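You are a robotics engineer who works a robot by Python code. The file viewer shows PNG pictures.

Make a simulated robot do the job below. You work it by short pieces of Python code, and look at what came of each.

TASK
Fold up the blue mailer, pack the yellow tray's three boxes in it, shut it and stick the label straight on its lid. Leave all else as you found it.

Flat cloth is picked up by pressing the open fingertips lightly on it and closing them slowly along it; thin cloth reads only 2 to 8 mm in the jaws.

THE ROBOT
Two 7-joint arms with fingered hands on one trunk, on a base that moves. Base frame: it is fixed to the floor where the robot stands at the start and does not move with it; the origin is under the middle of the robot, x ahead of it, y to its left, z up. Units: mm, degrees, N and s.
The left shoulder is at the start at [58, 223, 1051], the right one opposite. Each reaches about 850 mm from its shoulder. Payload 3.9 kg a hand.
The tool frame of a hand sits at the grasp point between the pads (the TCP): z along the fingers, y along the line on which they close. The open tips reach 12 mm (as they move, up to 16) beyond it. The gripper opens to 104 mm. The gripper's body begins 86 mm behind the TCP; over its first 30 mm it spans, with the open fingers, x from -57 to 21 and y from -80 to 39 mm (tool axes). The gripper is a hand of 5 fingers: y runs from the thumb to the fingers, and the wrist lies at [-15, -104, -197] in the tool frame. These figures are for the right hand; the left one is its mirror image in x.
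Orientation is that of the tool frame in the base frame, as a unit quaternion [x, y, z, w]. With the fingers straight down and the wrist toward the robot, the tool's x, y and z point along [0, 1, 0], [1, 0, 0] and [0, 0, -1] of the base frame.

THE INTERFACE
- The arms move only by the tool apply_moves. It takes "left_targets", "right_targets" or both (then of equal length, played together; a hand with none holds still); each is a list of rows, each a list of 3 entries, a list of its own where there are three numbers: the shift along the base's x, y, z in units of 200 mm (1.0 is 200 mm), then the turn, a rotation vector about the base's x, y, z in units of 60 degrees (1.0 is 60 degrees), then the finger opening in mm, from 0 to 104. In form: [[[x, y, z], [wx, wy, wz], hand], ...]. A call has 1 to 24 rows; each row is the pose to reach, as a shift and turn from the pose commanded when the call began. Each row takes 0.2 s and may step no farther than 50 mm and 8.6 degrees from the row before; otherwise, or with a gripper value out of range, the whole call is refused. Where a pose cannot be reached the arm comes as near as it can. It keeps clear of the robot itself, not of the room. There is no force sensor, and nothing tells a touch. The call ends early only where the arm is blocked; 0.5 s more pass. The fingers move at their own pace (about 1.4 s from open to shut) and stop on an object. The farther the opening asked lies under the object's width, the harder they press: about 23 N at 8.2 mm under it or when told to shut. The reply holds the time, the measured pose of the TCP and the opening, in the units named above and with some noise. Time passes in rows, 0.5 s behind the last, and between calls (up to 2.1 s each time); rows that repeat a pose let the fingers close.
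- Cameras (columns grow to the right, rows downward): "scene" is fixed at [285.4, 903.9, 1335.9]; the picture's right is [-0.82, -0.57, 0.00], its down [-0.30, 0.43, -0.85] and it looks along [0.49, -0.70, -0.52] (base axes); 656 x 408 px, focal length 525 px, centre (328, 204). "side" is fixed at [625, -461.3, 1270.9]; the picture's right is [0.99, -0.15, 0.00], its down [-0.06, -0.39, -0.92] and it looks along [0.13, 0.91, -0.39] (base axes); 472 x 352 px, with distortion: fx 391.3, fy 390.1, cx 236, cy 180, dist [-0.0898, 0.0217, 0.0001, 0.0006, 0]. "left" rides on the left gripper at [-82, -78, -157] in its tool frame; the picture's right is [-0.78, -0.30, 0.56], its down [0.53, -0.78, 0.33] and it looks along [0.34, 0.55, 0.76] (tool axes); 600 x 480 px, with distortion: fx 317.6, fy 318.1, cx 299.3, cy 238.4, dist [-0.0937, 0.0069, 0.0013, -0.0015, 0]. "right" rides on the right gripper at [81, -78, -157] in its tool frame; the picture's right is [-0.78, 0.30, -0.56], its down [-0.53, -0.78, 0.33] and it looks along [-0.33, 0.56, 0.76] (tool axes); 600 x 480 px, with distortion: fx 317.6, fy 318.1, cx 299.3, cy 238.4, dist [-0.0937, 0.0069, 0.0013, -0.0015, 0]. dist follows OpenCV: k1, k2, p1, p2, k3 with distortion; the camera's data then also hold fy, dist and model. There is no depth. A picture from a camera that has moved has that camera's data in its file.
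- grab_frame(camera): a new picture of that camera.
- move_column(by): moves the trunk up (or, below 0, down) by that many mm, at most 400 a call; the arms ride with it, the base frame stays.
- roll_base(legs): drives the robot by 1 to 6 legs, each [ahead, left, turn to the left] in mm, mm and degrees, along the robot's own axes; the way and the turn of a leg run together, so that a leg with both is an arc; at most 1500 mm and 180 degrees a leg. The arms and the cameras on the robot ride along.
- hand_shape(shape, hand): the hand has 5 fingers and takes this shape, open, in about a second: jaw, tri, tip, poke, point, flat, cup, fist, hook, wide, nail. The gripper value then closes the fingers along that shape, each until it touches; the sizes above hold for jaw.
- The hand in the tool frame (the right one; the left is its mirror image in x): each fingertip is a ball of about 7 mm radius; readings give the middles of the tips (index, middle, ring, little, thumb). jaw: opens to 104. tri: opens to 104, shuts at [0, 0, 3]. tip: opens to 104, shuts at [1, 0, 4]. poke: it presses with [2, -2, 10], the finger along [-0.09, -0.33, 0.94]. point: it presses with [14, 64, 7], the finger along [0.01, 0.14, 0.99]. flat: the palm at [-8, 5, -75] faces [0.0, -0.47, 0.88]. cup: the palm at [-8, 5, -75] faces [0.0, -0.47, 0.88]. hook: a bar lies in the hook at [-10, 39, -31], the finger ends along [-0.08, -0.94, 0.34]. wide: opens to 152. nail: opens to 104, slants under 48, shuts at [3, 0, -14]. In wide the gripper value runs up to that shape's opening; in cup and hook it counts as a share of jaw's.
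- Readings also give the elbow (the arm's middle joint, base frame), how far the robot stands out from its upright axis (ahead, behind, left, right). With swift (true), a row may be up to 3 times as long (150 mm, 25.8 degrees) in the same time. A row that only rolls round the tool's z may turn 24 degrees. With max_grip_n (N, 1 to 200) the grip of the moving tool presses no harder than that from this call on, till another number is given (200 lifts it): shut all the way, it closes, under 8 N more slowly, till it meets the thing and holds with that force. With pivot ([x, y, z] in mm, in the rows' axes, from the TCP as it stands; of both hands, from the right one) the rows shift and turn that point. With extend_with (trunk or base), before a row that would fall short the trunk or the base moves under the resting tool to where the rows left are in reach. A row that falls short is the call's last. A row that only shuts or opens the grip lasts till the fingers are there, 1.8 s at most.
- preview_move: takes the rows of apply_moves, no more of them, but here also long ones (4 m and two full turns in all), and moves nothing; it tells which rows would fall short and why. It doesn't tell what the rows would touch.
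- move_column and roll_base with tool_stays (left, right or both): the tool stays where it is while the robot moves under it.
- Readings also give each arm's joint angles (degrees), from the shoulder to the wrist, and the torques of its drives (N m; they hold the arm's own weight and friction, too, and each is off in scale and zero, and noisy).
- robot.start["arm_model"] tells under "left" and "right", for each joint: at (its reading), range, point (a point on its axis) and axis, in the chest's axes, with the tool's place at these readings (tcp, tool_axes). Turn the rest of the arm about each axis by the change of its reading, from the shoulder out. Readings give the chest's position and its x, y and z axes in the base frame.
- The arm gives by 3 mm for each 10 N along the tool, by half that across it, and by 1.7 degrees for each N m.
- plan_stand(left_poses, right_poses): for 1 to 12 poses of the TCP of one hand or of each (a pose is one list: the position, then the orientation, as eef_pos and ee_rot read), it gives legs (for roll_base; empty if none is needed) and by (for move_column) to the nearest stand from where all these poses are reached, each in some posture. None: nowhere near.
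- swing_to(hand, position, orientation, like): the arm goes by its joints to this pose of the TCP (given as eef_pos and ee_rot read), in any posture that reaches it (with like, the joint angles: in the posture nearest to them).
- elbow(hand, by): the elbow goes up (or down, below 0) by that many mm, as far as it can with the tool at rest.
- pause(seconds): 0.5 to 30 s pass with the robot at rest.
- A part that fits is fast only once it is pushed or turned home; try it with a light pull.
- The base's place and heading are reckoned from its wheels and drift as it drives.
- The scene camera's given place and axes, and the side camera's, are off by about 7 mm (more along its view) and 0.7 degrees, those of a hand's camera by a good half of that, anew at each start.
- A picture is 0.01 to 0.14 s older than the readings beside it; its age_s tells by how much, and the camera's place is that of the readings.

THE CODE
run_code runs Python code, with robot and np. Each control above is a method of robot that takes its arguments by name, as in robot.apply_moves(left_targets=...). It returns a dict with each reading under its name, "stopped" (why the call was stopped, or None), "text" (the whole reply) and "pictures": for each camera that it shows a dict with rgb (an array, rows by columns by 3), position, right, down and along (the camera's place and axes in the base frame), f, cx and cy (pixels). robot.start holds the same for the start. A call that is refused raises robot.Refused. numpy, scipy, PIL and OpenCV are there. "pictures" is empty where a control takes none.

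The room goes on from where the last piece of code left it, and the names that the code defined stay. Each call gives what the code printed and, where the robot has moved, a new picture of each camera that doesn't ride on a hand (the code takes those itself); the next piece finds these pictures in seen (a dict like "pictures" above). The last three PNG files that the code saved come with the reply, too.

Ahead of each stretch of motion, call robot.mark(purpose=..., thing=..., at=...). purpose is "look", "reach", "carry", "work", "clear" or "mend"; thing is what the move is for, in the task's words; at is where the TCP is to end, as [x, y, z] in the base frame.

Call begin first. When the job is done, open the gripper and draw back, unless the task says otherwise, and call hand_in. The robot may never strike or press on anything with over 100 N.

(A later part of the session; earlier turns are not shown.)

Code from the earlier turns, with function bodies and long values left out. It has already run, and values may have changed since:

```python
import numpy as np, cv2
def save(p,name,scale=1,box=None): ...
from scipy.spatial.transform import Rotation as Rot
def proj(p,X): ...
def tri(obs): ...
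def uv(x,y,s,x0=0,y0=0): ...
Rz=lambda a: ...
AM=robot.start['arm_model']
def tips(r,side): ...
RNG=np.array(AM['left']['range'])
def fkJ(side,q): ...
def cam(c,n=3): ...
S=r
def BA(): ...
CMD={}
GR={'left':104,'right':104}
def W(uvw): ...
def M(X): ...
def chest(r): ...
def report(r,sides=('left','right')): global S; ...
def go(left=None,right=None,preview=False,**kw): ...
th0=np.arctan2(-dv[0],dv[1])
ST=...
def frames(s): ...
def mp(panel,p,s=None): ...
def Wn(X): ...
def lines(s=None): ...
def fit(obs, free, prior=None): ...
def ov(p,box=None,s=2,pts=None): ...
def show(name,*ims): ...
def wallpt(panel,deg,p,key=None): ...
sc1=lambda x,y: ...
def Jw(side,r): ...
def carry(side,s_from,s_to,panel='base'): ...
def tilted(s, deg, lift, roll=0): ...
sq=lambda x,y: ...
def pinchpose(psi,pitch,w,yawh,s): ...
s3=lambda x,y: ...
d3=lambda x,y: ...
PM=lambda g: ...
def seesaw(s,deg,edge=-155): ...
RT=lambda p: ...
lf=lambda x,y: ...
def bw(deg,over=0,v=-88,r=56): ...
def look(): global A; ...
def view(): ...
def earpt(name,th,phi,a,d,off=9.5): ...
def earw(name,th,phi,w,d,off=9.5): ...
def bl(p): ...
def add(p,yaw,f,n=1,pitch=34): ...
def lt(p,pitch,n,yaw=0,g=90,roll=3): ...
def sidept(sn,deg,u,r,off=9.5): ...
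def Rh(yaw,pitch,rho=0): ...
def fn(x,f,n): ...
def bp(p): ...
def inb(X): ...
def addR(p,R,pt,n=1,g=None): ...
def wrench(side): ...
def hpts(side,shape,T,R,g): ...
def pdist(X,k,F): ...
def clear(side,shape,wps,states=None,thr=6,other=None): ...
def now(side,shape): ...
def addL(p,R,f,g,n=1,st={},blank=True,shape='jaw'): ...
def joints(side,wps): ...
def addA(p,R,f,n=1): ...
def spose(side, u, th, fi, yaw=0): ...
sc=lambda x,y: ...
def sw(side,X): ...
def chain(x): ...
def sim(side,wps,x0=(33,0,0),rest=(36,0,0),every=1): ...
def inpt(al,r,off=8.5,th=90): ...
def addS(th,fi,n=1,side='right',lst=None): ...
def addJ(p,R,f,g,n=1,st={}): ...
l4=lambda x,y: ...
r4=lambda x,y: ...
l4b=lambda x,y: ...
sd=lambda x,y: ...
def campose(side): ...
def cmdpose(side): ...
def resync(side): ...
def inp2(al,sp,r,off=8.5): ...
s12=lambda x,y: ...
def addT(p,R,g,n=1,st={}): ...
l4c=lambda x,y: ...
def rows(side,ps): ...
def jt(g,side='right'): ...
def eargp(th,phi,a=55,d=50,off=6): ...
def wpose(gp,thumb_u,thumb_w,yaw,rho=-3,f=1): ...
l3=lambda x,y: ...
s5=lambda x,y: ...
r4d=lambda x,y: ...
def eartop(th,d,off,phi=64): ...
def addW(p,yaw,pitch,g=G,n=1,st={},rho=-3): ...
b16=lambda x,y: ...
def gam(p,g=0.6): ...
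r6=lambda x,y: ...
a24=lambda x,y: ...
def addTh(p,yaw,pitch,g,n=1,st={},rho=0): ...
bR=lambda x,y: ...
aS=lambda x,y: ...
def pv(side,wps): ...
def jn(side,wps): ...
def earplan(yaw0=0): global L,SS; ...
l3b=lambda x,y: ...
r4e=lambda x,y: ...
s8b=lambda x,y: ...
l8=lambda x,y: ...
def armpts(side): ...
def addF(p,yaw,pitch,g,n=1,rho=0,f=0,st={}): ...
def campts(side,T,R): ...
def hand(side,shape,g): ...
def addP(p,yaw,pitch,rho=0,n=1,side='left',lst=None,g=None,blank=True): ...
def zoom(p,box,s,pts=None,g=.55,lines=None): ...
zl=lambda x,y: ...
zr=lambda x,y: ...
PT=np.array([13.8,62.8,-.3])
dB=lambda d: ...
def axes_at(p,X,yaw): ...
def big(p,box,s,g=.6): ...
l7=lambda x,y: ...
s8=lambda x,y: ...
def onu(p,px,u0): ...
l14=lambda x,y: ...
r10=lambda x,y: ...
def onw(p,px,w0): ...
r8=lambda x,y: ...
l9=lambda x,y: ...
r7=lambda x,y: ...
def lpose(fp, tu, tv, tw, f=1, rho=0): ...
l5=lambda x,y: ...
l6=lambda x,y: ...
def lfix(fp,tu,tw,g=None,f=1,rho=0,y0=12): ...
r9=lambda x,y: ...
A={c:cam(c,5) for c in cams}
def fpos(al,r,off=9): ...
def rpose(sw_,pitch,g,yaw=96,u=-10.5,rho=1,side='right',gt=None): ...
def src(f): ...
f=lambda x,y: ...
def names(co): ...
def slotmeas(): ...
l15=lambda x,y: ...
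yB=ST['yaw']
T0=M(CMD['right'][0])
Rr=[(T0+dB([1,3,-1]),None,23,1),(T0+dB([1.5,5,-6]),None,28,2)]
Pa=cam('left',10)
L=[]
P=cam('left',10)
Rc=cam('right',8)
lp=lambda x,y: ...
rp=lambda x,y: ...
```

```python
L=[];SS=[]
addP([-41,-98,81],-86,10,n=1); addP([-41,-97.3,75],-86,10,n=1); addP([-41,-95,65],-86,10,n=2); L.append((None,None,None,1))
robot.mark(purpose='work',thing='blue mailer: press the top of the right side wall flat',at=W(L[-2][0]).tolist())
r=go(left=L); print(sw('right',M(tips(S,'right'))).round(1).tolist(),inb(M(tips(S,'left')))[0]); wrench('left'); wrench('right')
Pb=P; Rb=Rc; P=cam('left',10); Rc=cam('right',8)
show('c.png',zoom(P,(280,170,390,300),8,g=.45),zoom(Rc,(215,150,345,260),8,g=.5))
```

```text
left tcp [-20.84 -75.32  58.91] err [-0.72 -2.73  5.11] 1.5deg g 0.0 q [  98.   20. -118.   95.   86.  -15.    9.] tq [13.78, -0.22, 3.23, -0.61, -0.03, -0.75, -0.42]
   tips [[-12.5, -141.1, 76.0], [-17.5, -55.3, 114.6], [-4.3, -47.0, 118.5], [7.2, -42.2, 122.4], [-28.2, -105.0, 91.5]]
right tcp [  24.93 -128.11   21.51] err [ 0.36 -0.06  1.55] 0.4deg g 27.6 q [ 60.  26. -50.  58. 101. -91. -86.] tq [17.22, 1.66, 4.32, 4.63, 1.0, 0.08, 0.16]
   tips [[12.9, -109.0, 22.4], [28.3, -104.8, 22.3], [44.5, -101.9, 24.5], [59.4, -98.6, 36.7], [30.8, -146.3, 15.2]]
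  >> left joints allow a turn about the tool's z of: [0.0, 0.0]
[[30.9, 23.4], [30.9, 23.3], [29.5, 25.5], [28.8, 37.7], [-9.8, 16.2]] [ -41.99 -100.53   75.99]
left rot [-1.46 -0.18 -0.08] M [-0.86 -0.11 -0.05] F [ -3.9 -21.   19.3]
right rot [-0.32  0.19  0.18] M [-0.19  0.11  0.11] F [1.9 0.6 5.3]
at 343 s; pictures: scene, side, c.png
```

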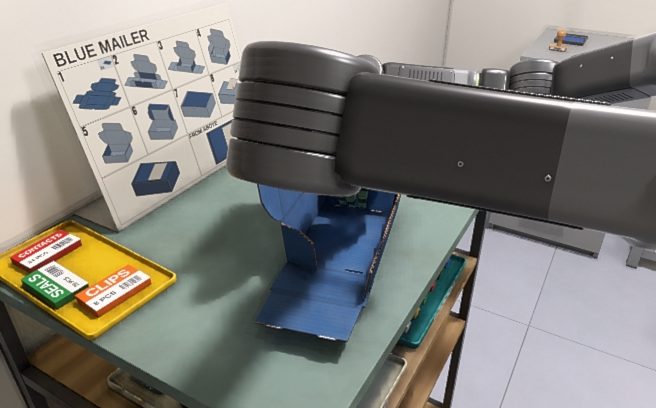

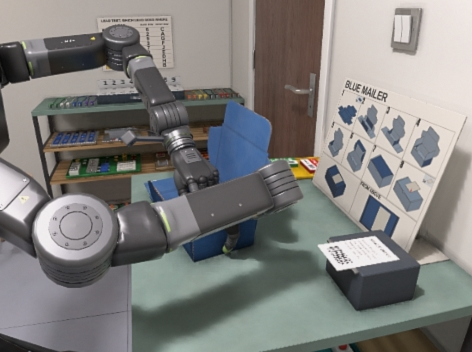

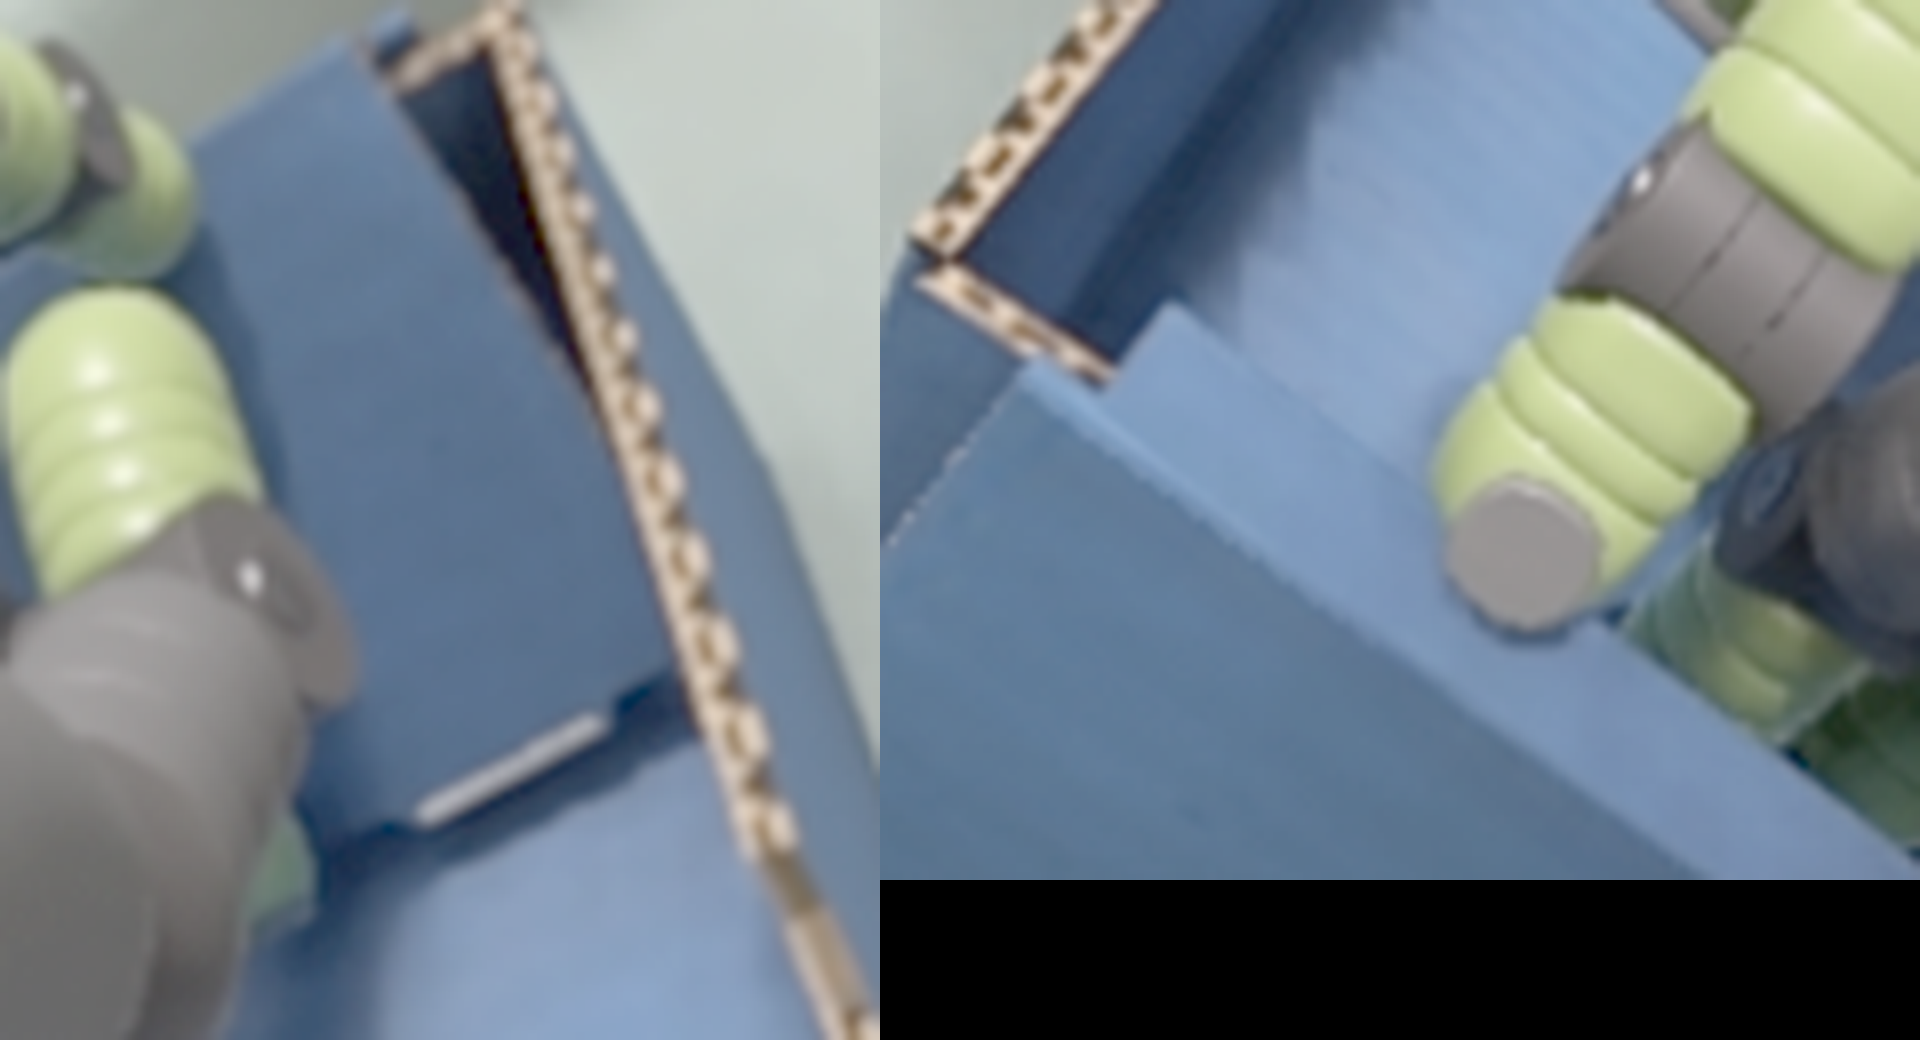

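```python
L=[];SS=[]
addP([-41,-91,64],-86,10,n=1); addP([-41,-85.5,56],-86,10,n=2); L.append((None,None,None,1))
robot.mark(purpose='work',thing='blue mailer: press the top of the right side wall flat',at=W(L[-2][0]).tolist())
r=go(left=L); print(sw('right',M(tips(S,'right'))).round(1).tolist(),inb(M(tips(S,'left')))[0]); wrench('left'); wrench('right')
Pb=P; Rb=Rc; P=cam('left',10); Rc=cam('right',8)
show('c.png',zoom(P,(270,150,380,280),8,g=.45),zoom(Rc,(215,150,345,260),8,g=.5))
```

```text
left tcp [-21.26 -68.46  54.41] err [ 1.34 -5.04  9.61] 2.6deg g 0.0 q [  98.   21. -119.   96.   85.  -13.    9.] tq [10.76, 0.35, -0.46, -0.68, -0.22, -2.43, -0.57]
   tips [[-12.6, -137.1, 73.6], [-18.2, -47.3, 109.7], [-5.1, -38.9, 113.5], [6.3, -34.0, 117.3], [-28.6, -97.5, 87.6]]
right tcp [  24.87 -127.6    20.11] err [0.3  0.45 0.15] 0.4deg g 27.1 q [ 60.  25. -50.  58. 101. -91. -86.] tq [17.63, 2.96, 4.4, 4.7, 0.94, 0.06, 0.16]
   tips [[12.8, -108.5, 21.0], [28.2, -104.3, 20.9], [43.6, -101.2, 23.3], [59.3, -98.1, 35.3], [30.7, -145.8, 13.8]]
  >> left joints allow a turn about the tool's z of: [0.0, 0.0]
[[31.4, 22.0], [31.4, 21.9], [30.4, 24.3], [29.3, 36.3], [-9.3, 14.8]] [-41.09 -96.64  73.63]
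left rot [-2.59 -0.41  0.15] M [-1.52 -0.24  0.09] F [ 10.7 -39.3  37.3]
right rot [-0.32  0.19  0.18] M [-0.19  0.11  0.11] F [2.  3.  0.7]
at 344 s; pictures: scene, side, c.png
```

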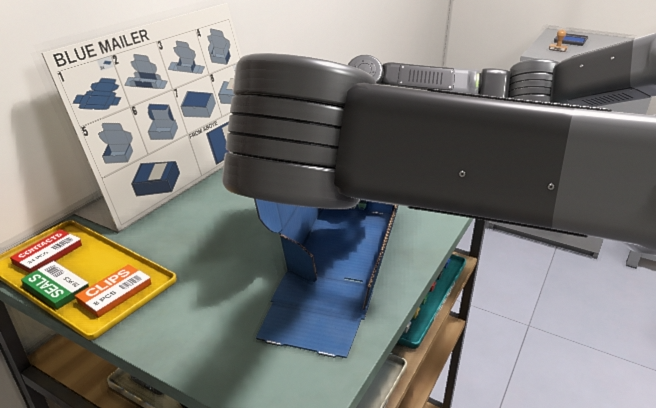

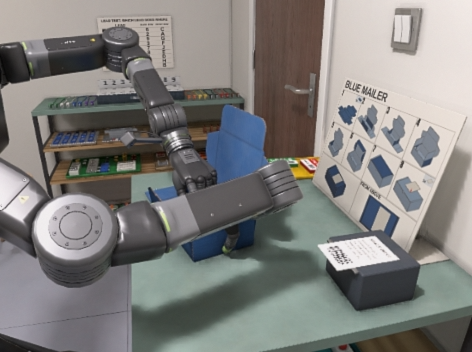

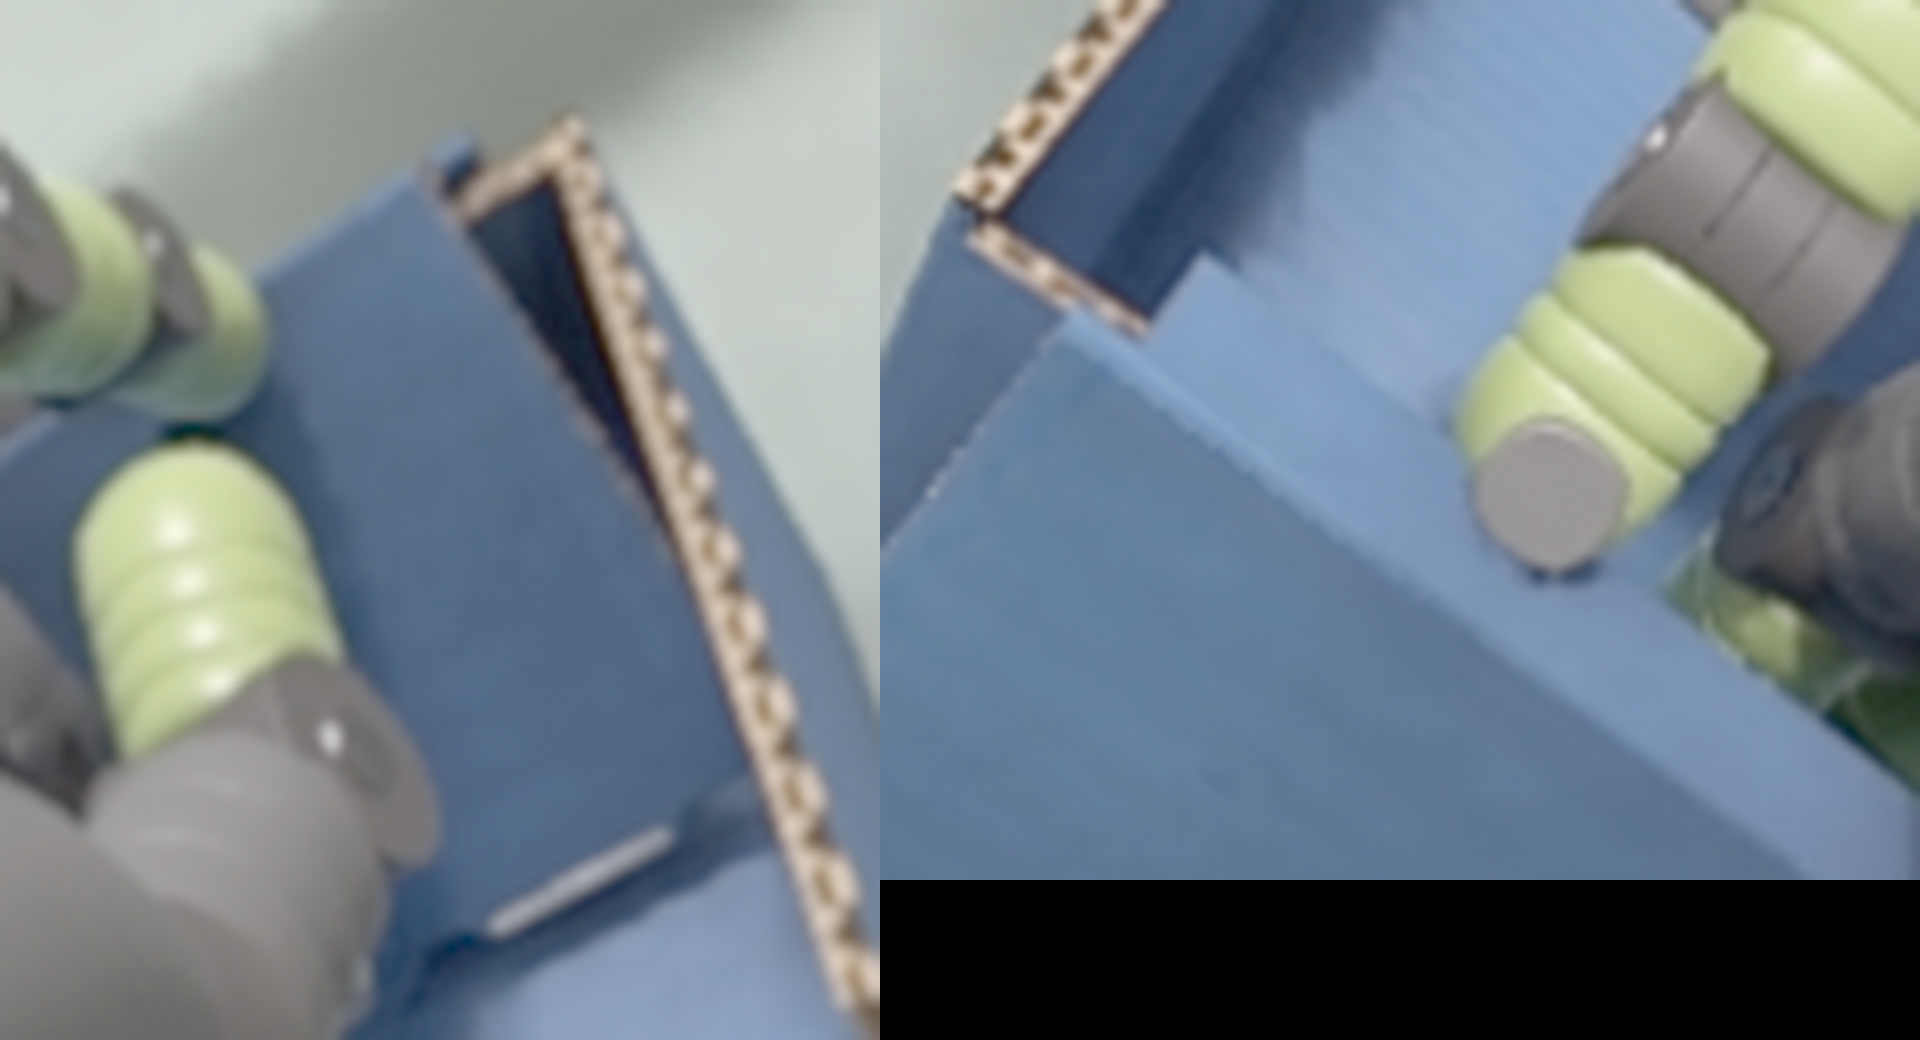

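```python
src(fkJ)
def force(side,q,dtq,pt,r=None):
    # force of the surroundings on the tool point pt (M axes), from the change of the drive torques
    cp,cR=chest(r or S); m=AM[side]; R=np.eye(3); t=np.zeros(3); Ps=[];As_=[]
    for i in range(7):
        p=np.array(m['point'][i]); a=np.array(m['axis'][i]); a=a/np.linalg.norm(a); Ps.append(R@p+t); As_.append(R@a)
        Ri=Rot.from_rotvec(a*np.radians(q[i]-m['at'][i])).as_matrix(); t=R@(p-Ri@p)+t; R=R@Ri
    T=R@np.array(m['tcp'])+t; Rt=R@np.array(m['tool_axes']).T; X=T+Rt@np.array(pt,float)
    J=np.array([np.cross(a,X-p) for a,p in zip(As_,Ps)])/1000; wt=np.array([1,1,1,1,2,2,2.])
    F=np.linalg.lstsq(J*wt[:,None],-np.array(dtq)*wt,rcond=None)[0]
    return (Rz(th0).T@cR@F).round(1),(J@F+dtq).round(1)
tq_hover=np.array([18.75,0.6,7.69,-0.65,0.03,1.27,-0.19])
print('left now',force('left',S['left_joint angles'],np.array(S['left_joint torques'])-tq_hover,[-14,64,7]))
print('left 1st',force('left',S['left_joint angles'],np.array([13.78,-0.22,3.23,-0.61,-0.03,-0.75,-0.42])-tq_hover,[-14,64,7]))
print('right drag',force('right',[62,30,-59,77,87,-88,-70],np.array([6.36,1.84,-0.77,0.9,-1.29,1.19,-0.23])-[16.0,3.94,5.03,4.31,0.33,0.27,0.14],[0,0,3]))
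print('right floor',force('right',[62,30,-59,77,87,-88,-70],np.array([11.6,0.4,3.44,3.68,0.23,0.57,0.07])-[16.0,3.94,5.03,4.31,0.33,0.27,0.14],[0,25,3]))
```

```text
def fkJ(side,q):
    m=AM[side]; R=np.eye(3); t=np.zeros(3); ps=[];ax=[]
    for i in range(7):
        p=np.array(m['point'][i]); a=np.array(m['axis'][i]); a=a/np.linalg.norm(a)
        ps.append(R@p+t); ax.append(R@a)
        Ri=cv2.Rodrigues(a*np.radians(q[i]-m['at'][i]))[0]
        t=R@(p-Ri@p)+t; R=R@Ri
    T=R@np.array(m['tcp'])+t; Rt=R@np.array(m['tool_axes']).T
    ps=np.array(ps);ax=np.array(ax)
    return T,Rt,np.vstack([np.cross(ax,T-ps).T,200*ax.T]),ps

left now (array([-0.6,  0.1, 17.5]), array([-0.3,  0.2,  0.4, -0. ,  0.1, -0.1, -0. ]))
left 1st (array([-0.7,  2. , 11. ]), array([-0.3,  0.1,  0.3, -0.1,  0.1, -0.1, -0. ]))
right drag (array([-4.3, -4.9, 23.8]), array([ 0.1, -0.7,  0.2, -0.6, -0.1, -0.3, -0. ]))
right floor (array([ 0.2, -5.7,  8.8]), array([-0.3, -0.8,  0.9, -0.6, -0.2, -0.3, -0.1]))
at 344 s; pictures: none, as the robot has not moved
```

```python
L=[];SS=[]
addP([-41,-73.5,39],-86,10,n=3); L.append((None,None,None,1))
robot.mark(purpose='work',thing='blue mailer: press the top of the right side wall flat',at=W(L[-2][0]).tolist())
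def st_():
    print('R tips',sw('right',M(tips(S,'right'))).round(1).tolist(),'L tip',inb(M(tips(S,'left')))[0],S['left_fingertips'][0])
    print('left F',force('left',S['left_joint angles'],np.array(S['left_joint torques'])-tq_hover,[-14,64,7])[0],'right F',force('right',S['right_joint angles'],np.array(S['right_joint torques'])-tq_r0,[0,0,3])[0])
tq_r0=np.array([17.3,2.6,4.4,4.4,0.94,0.06,0.13])
r=go(left=L); st_()
Pb=P; Rb=Rc; P=cam('left',10); Rc=cam('right',8)
show('c.png',zoom(P,(260,140,380,280),7,g=.45),zoom(Rc,(215,150,345,270),8,g=.5))
```

```text
left tcp [-23.13 -60.97  46.71] err [ 2.59 -9.14 18.91] 4.5deg g 0.0 q [  96.   23. -120.   97.   81.  -10.   11.] tq [5.23, 1.98, -8.41, -0.39, -0.6, -6.21, -0.95]
   tips [[-14.0, -134.3, 72.7], [-20.3, -38.1, 101.4], [-7.2, -29.6, 104.9], [4.3, -24.6, 108.6], [-30.7, -88.9, 80.8]]
right tcp [  23.9  -127.22   20.41] err [-0.67  0.83  0.45] 0.3deg g 28.0 q [ 60.  25. -50.  58. 101. -91. -86.] tq [17.71, 3.99, 4.45, 4.74, 0.69, 0.13, 0.19]
   tips [[11.9, -108.1, 21.4], [27.2, -103.9, 21.2], [43.3, -99.5, 24.3], [57.9, -94.8, 35.5], [30.3, -147.1, 13.0]]
  >> left joints allow a turn about the tool's z of: [0.0, 0.0]
R tips [[32.0, 22.4], [32.0, 22.2], [32.1, 25.3], [32.9, 36.5], [-10.5, 14.0]] L tip [-41.64 -93.55  72.71] [-15.7, 76.4, -7.0]
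left F [ 2.4 -7.  28.7] right F [-0.6  1.8 -0.6]
at 345 s; pictures: scene, side, c.png
```

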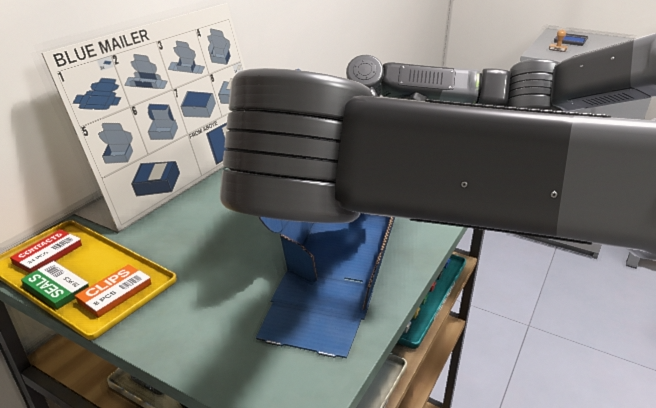

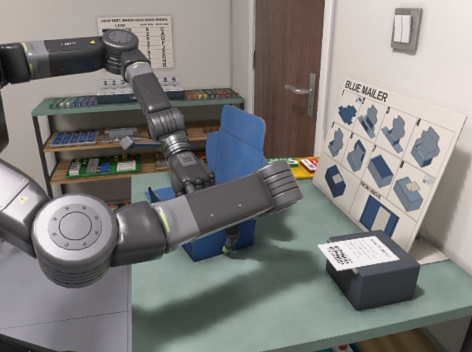

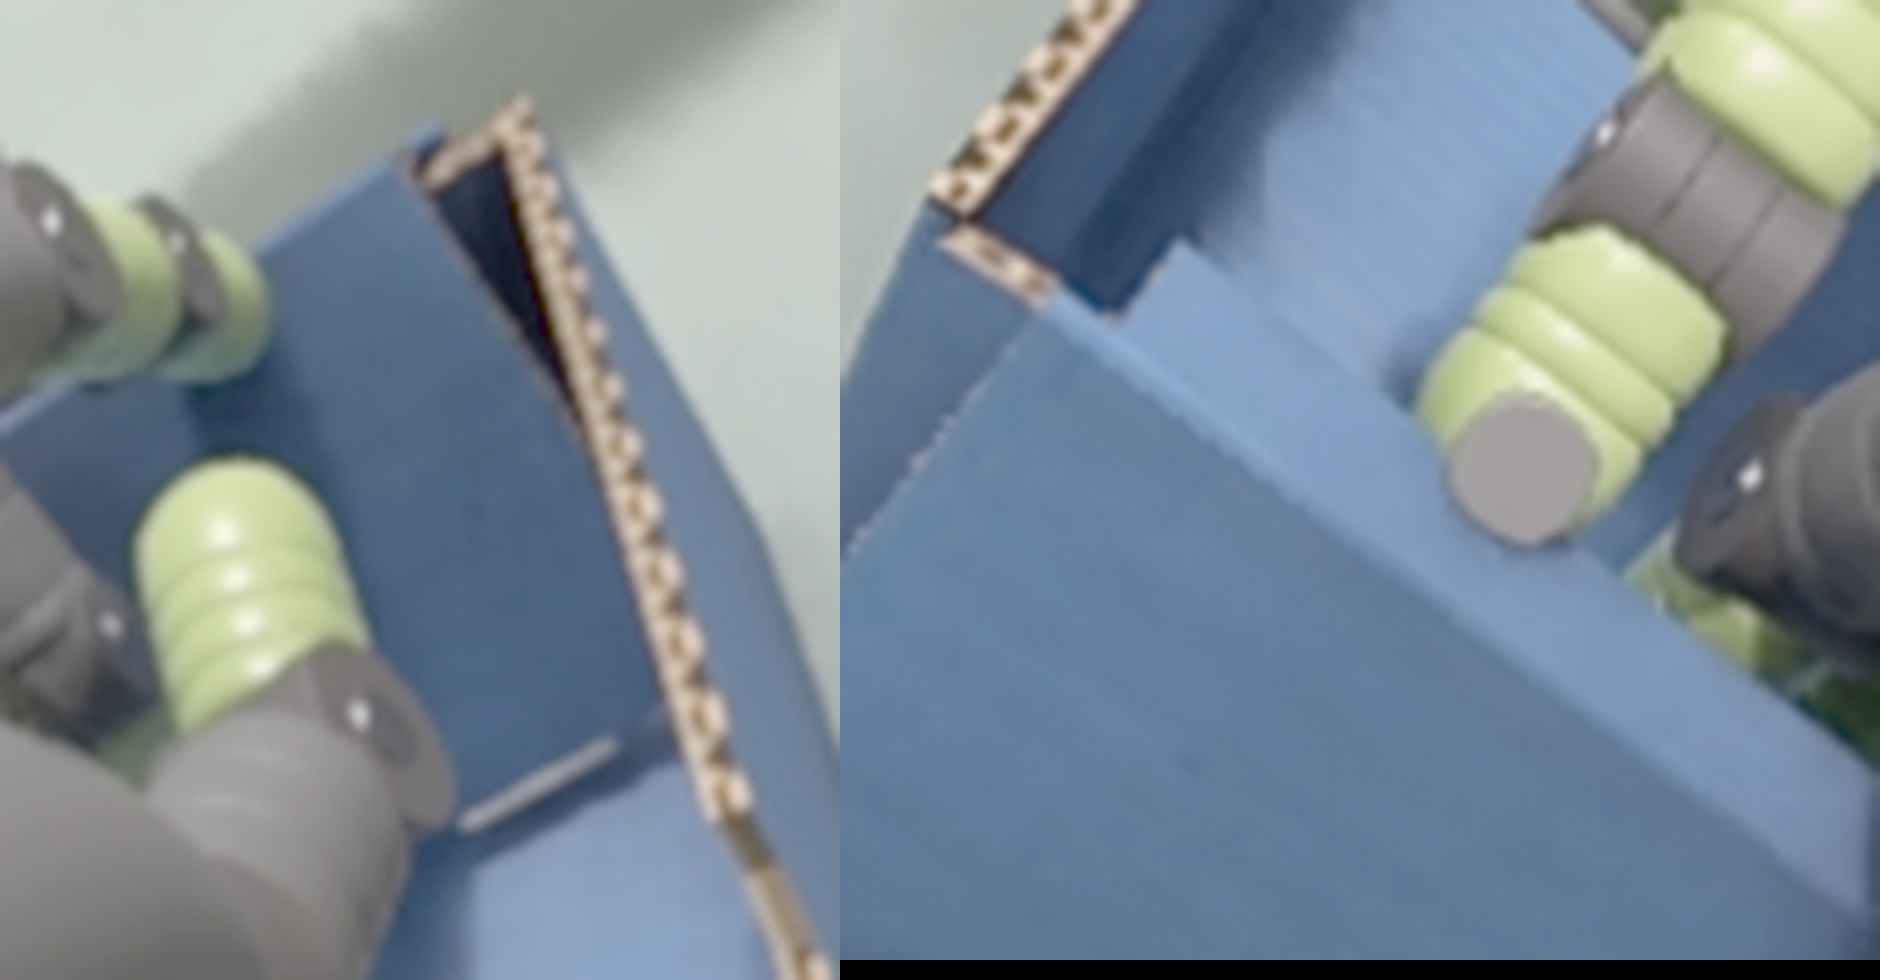

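```python
print(sw('right',M(tips(S,'right'))).round(1).tolist(), inb(M(tips(S,'right')))[:,0])
Rr=[rpose([32.5,16],4,28,u=0,yaw=95)+(1,),rpose([32.5,8],-4,28,u=0,yaw=95)+(1,),rpose([32.5,-3],-6,28,u=0,yaw=95)+(1,)]
L=[(None,None,None,3)];SS=[{}]
addP([-41,-86,56],-86,10,n=1); addP([-41,-95,73],-86,10,n=1); addP([-41,-95,94],-86,10,n=1)
addP([-32,-35,118],-60,5,n=1); addP([-5,45,122],-20,2,n=1)
Rm=Rh(yB+2,4); L.append((bp([-38,92,118]),Rm,None,1)); SS.append({})
clear('left','point',L[3:],None,thr=14,other=armpts('right')); go(left=L,right=Rr,preview=True)
```

```text
[[32.0, 22.4], [32.0, 22.2], [32.1, 25.3], [32.9, 36.5], [-10.5, 14.0]] [-9.89  6.04 22.65 37.98 -2.2 ]
g 28 f [32.5 16. ] tips [[31.8, 17.3], [33.2, 16.7], [35.4, 20.5], [-10.5, 15.2]]
g 28 f [32.5  8. ] tips [[31.8, 9.3], [33.2, 8.7], [35.9, 12.4], [-10.4, 13.2]]
g 28 f [32.5 -3. ] tips [[31.8, -1.7], [33.2, -2.3], [36.1, 1.3], [-10.2, 3.7]]
0 wp 0 {'inR': (6.0, 'i2'), 'hand': (6.3, 'f'), 'earRF': (13.3, 'i2'), 'spR': (11.6, 'i2')}
1 wp 0 {'earRF': (12.4, 'i2'), 'outR': (13.2, 'i2'), 'spR': (6.5, 'i2'), 'inR': (4.9, 'i2'), 'hand': (9.8, 'i2')}
2 wp 1 {'hand': (10.0, 'i2')}
3 wp 1 {'hand': (11.9, 'i2')}
4 wp 1 {}
5 wp 1 {}
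6 wp 2 {}
7 wp 2 {}
8 wp 2 {}
9 wp 2 {}
10 wp 2 {}
11 wp 3 {}
12 wp 3 {}
13 wp 3 {}
18 rows: every row is in reach
left fingertips at the last pose, as now bent (base frame): [[679.0, 379.0, 953.0], [589.0, 368.0, 998.0], [581.0, 382.0, 1003.0], [576.0, 393.0, 1007.0], [636.0, 359.0, 970.0]]
right fingertips at the last pose, as now bent (base frame): [[689.0, 218.0, 819.0], [704.0, 224.0, 819.0], [719.0, 231.0, 823.0], [731.0, 241.0, 834.0], [712.0, 182.0, 825.0]]
at 345 s; pictures: scene, side
```

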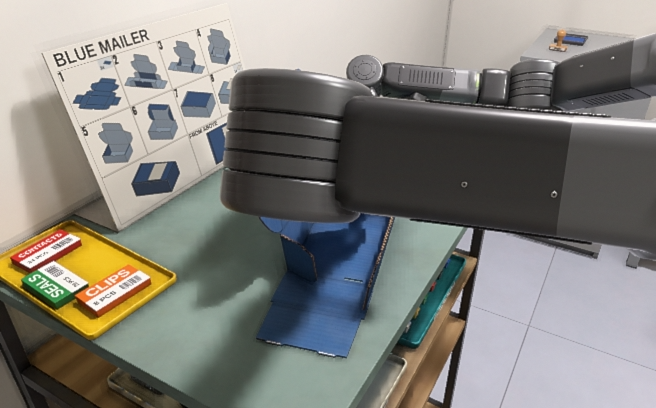

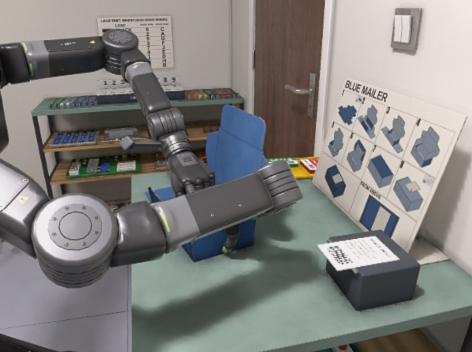

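```python
L=L[1:]
Rr=[(None,None,None,6),rpose([32.5,14],6,28,u=-1,yaw=95)+(2,),rpose([32.5,6],0,28,u=-1,yaw=95)+(1,),rpose([32.5,-4],-3,28,u=-1,yaw=95)+(2,)]
robot.mark(purpose='mend',thing='blue mailer: reach the front wall and left back ear to stand the end walls up',at=W(L[-1][0]).tolist())
r=go(left=L,right=Rr); st_()
r=robot.hand_shape(shape='wide',hand='left'); report(r,('left',)); GR['left']=152
look(); save(A['left'],'l.png',5,(200,100,440,320))
```

```text
g 28 f [32.5 14. ] tips [[31.7, 15.3], [33.3, 14.7], [35.3, 18.5], [-10.4, 11.7]]
g 28 f [32.5  6. ] tips [[31.8, 7.3], [33.2, 6.7], [35.7, 10.4], [-10.6, 8.2]]
g 28 f [32.5 -4. ] tips [[31.8, -2.7], [33.2, -3.3], [35.9, 0.4], [-10.4, 0.4]]
left tcp [-58.95  46.07 119.11] err [-0.23  0.23  1.11] 0.2deg g 96.2 q [ 100.   20. -106.  120.   53.  -94.  120.] tq [16.0, -0.16, 6.71, -0.29, -0.55, -0.26, -0.19]
   tips [[4.6, 50.8, 123.9], [-71.9, 52.0, 176.7], [-79.2, 65.6, 181.0], [-83.1, 77.4, 185.0], [-27.5, 37.7, 148.2]]
right tcp [  26.2  -123.8    12.11] err [ 1.01  1.84 11.11] 0.9deg g 28.5 q [ 62.  25. -57.  64.  92. -88. -80.] tq [6.92, 1.57, -1.61, 1.69, -1.53, 1.13, -0.26]
   tips [[13.7, -107.4, 7.1], [29.2, -100.8, 7.9], [44.5, -93.7, 10.2], [57.1, -86.3, 22.5], [34.1, -144.1, 10.0]]
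  >> left joints allow a turn about the tool's z of: [80.0, -60.0]
  >> right joints allow a turn about the tool's z of: [160.0, -90.0]
R tips [[32.2, 8.1], [34.5, 8.9], [37.4, 11.2], [41.3, 23.5], [-8.6, 11.0]] L tip [ 24.39  80.34 123.88] [-14.0, 62.3, -0.2]
left F [ 0.1 -2.1  1.5] right F [-4.1 -3.9 24.2]
left tcp [-59.25  45.99 119.11] err [-0.53  0.15  1.11] 0.1deg g 126.7 q [ 100.   20. -106.  120.   53.  -94.  120.] tq [16.81, 0.08, 6.67, -0.67, -0.71, -0.38, -0.18]
   tips [[20.4, 64.3, 138.2], [13.2, 79.7, 135.7], [3.1, 92.8, 135.7], [-7.4, 110.0, 154.9], [-136.7, 18.7, 125.0]]
at 351 s; pictures: scene, side, a.png, b.png, l.png
```

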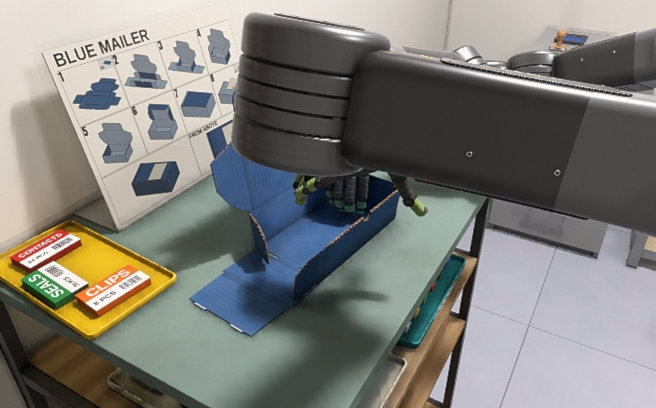

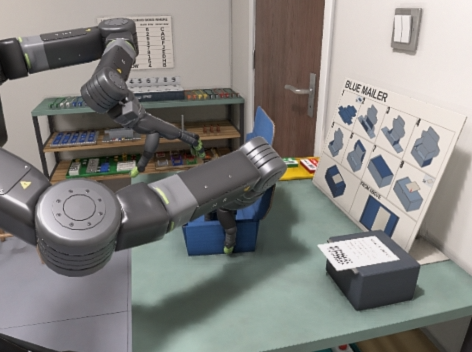

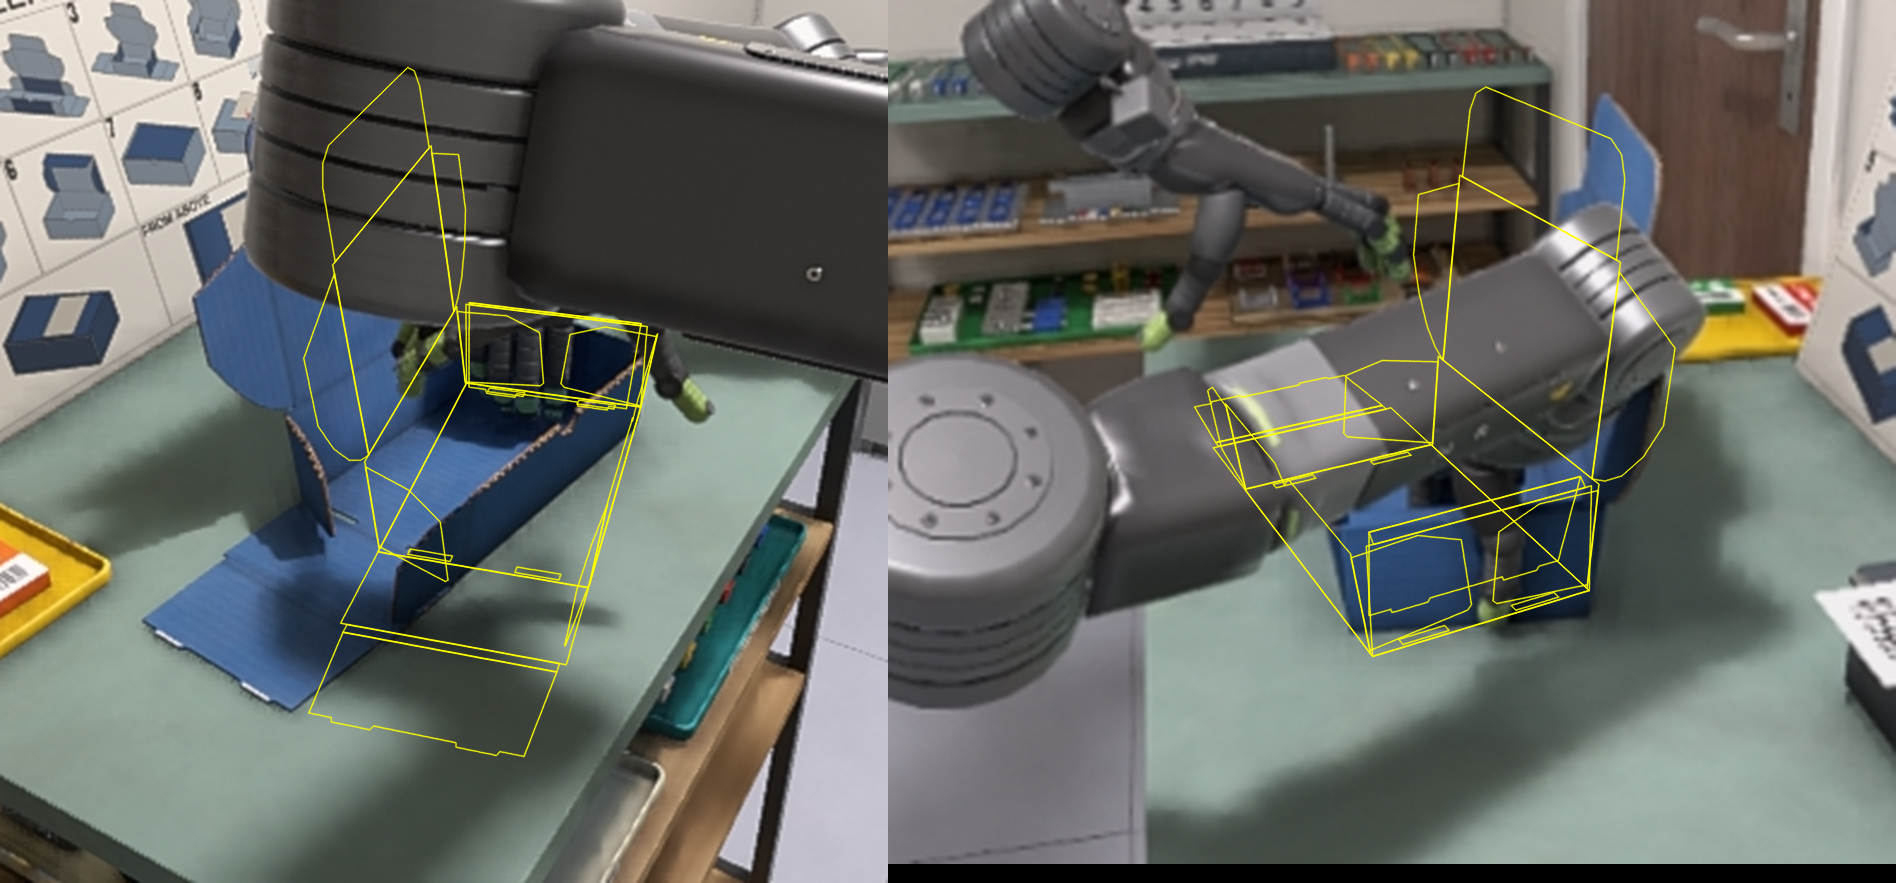

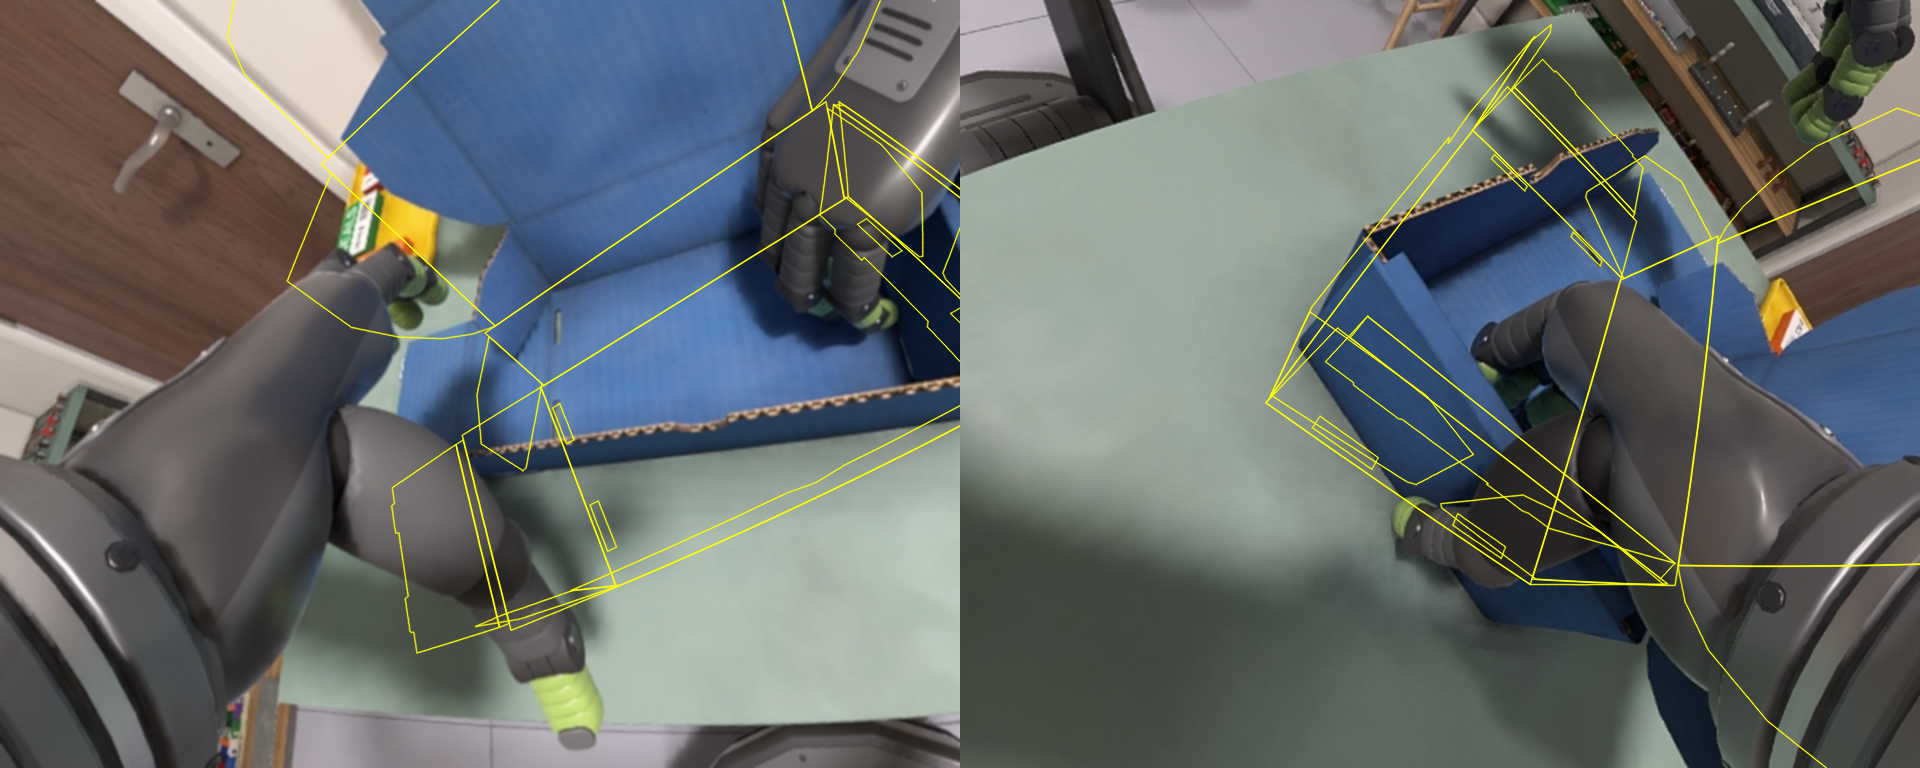

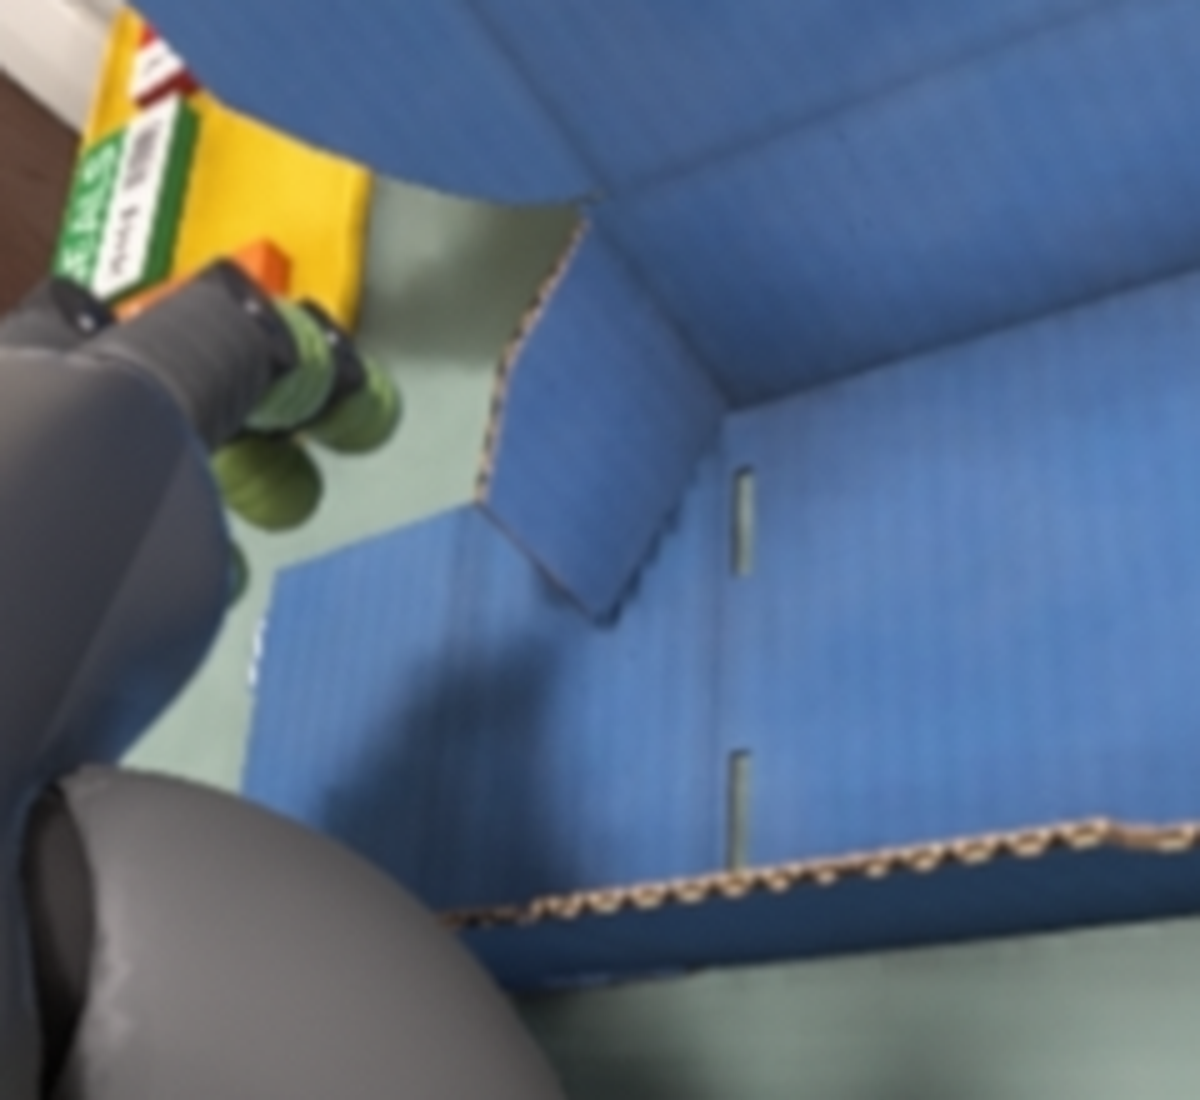

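```python
P=A['left']; Rc=A['right']; Sc=A['scene']; Sd=A['side']; l5=lambda x,y:np.array(uv(x,y,5,200,100))
ST.update(u=45,v=-25,yaw=-7,spR=50,inR=112)
obs=[(P,l5(588,208),'earLB',(131.5,104.5,-1)),(P,l5(507,360),'earLB',(129.5,142.5,-1)),(P,l5(480,500),'earLB',(116.5,166.7,-1)),(P,l5(607,624),'earLB',(73,166.7,-1)),
(P,l5(727,410),'base',(67,106)),(P,l5(743,470),'base',(49,102)),(P,l5(742,575),'base',(21,102)),(P,l5(741,752),'base',(-21,102)),(P,l5(603,195),'back',(135.5,97)),(P,l5(277,572),'inL',(60,248)),(P,l5(1105,825),'front',(-134,11,-1)),(P,b16(342,135),'dustL',(236,155.3)),
(Rc,bR(1298,345),'outR',(-68,-107,-2)),(Rc,bR(1380,262),'outR',(-68,-175,-2)),(Rc,bR(1366,232),'front',(-134,-104.5,-2)),(Rc,bR(1492,620),'outR',(68,-107,-2)),(Rc,bR(1640,642),'outR',(68,-175,-2)),(Rc,bR(1532,172),'front',(-134,-11,-1)),
(Sc,a24(143,624),'inL',(60,248)),(Sc,a24(291,711),'inL',(-60,248)),(Sd,aS(1346,632),'outR',(-68,-107,-2)),(Sd,aS(1589,615),'outR',(68,-107,-2))]
fit(obs,['u','v','yaw','front','back','earLB','outR']); yB=ST['yaw']; view()
print(inb(M(tips(S,'right'))).round(1).tolist()); print(inb(M(tips(S,'left'))).round(1).tolist())
```

```text
{'u': 35.6, 'v': -27.2, 'yaw': -6.4, 'front': 83.5, 'back': 82.4, 'earLB': 65.1, 'outR': 89.3} res [[0.5, 1.8], [0.4, 1.1], [1.6, -0.2], [-1.6, -2.2], [0.5, 0.1], [0.3, 0.0], [0.3, 0.3], [0.2, -0.1], [2.3, -0.9], [0.6, 0.9], [1.5, 2.4], [0.9, 0.4], [3.2, 1.0], [-0.7, -0.7], [2.3, 0.2], [2.3, 2.1], [-5.3, -1.9], [2.5, -1.5], [0.2, -0.5], [0.3, 0.2], [1.3, -0.2], [1.2, -0.3]]
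[[-12.8, -82.3, 7.1], [1.9, -74.1, 7.9], [16.3, -65.3, 10.3], [28.0, -56.5, 22.6], [11.6, -116.6, 10.2]]
[[-25.3, 89.2, 138.2], [-34.2, 103.7, 135.7], [-45.7, 115.7, 135.7], [-58.1, 131.6, 154.9], [-176.4, 26.4, 125.0]]
at 351 s; pictures: a.png, b.png
```

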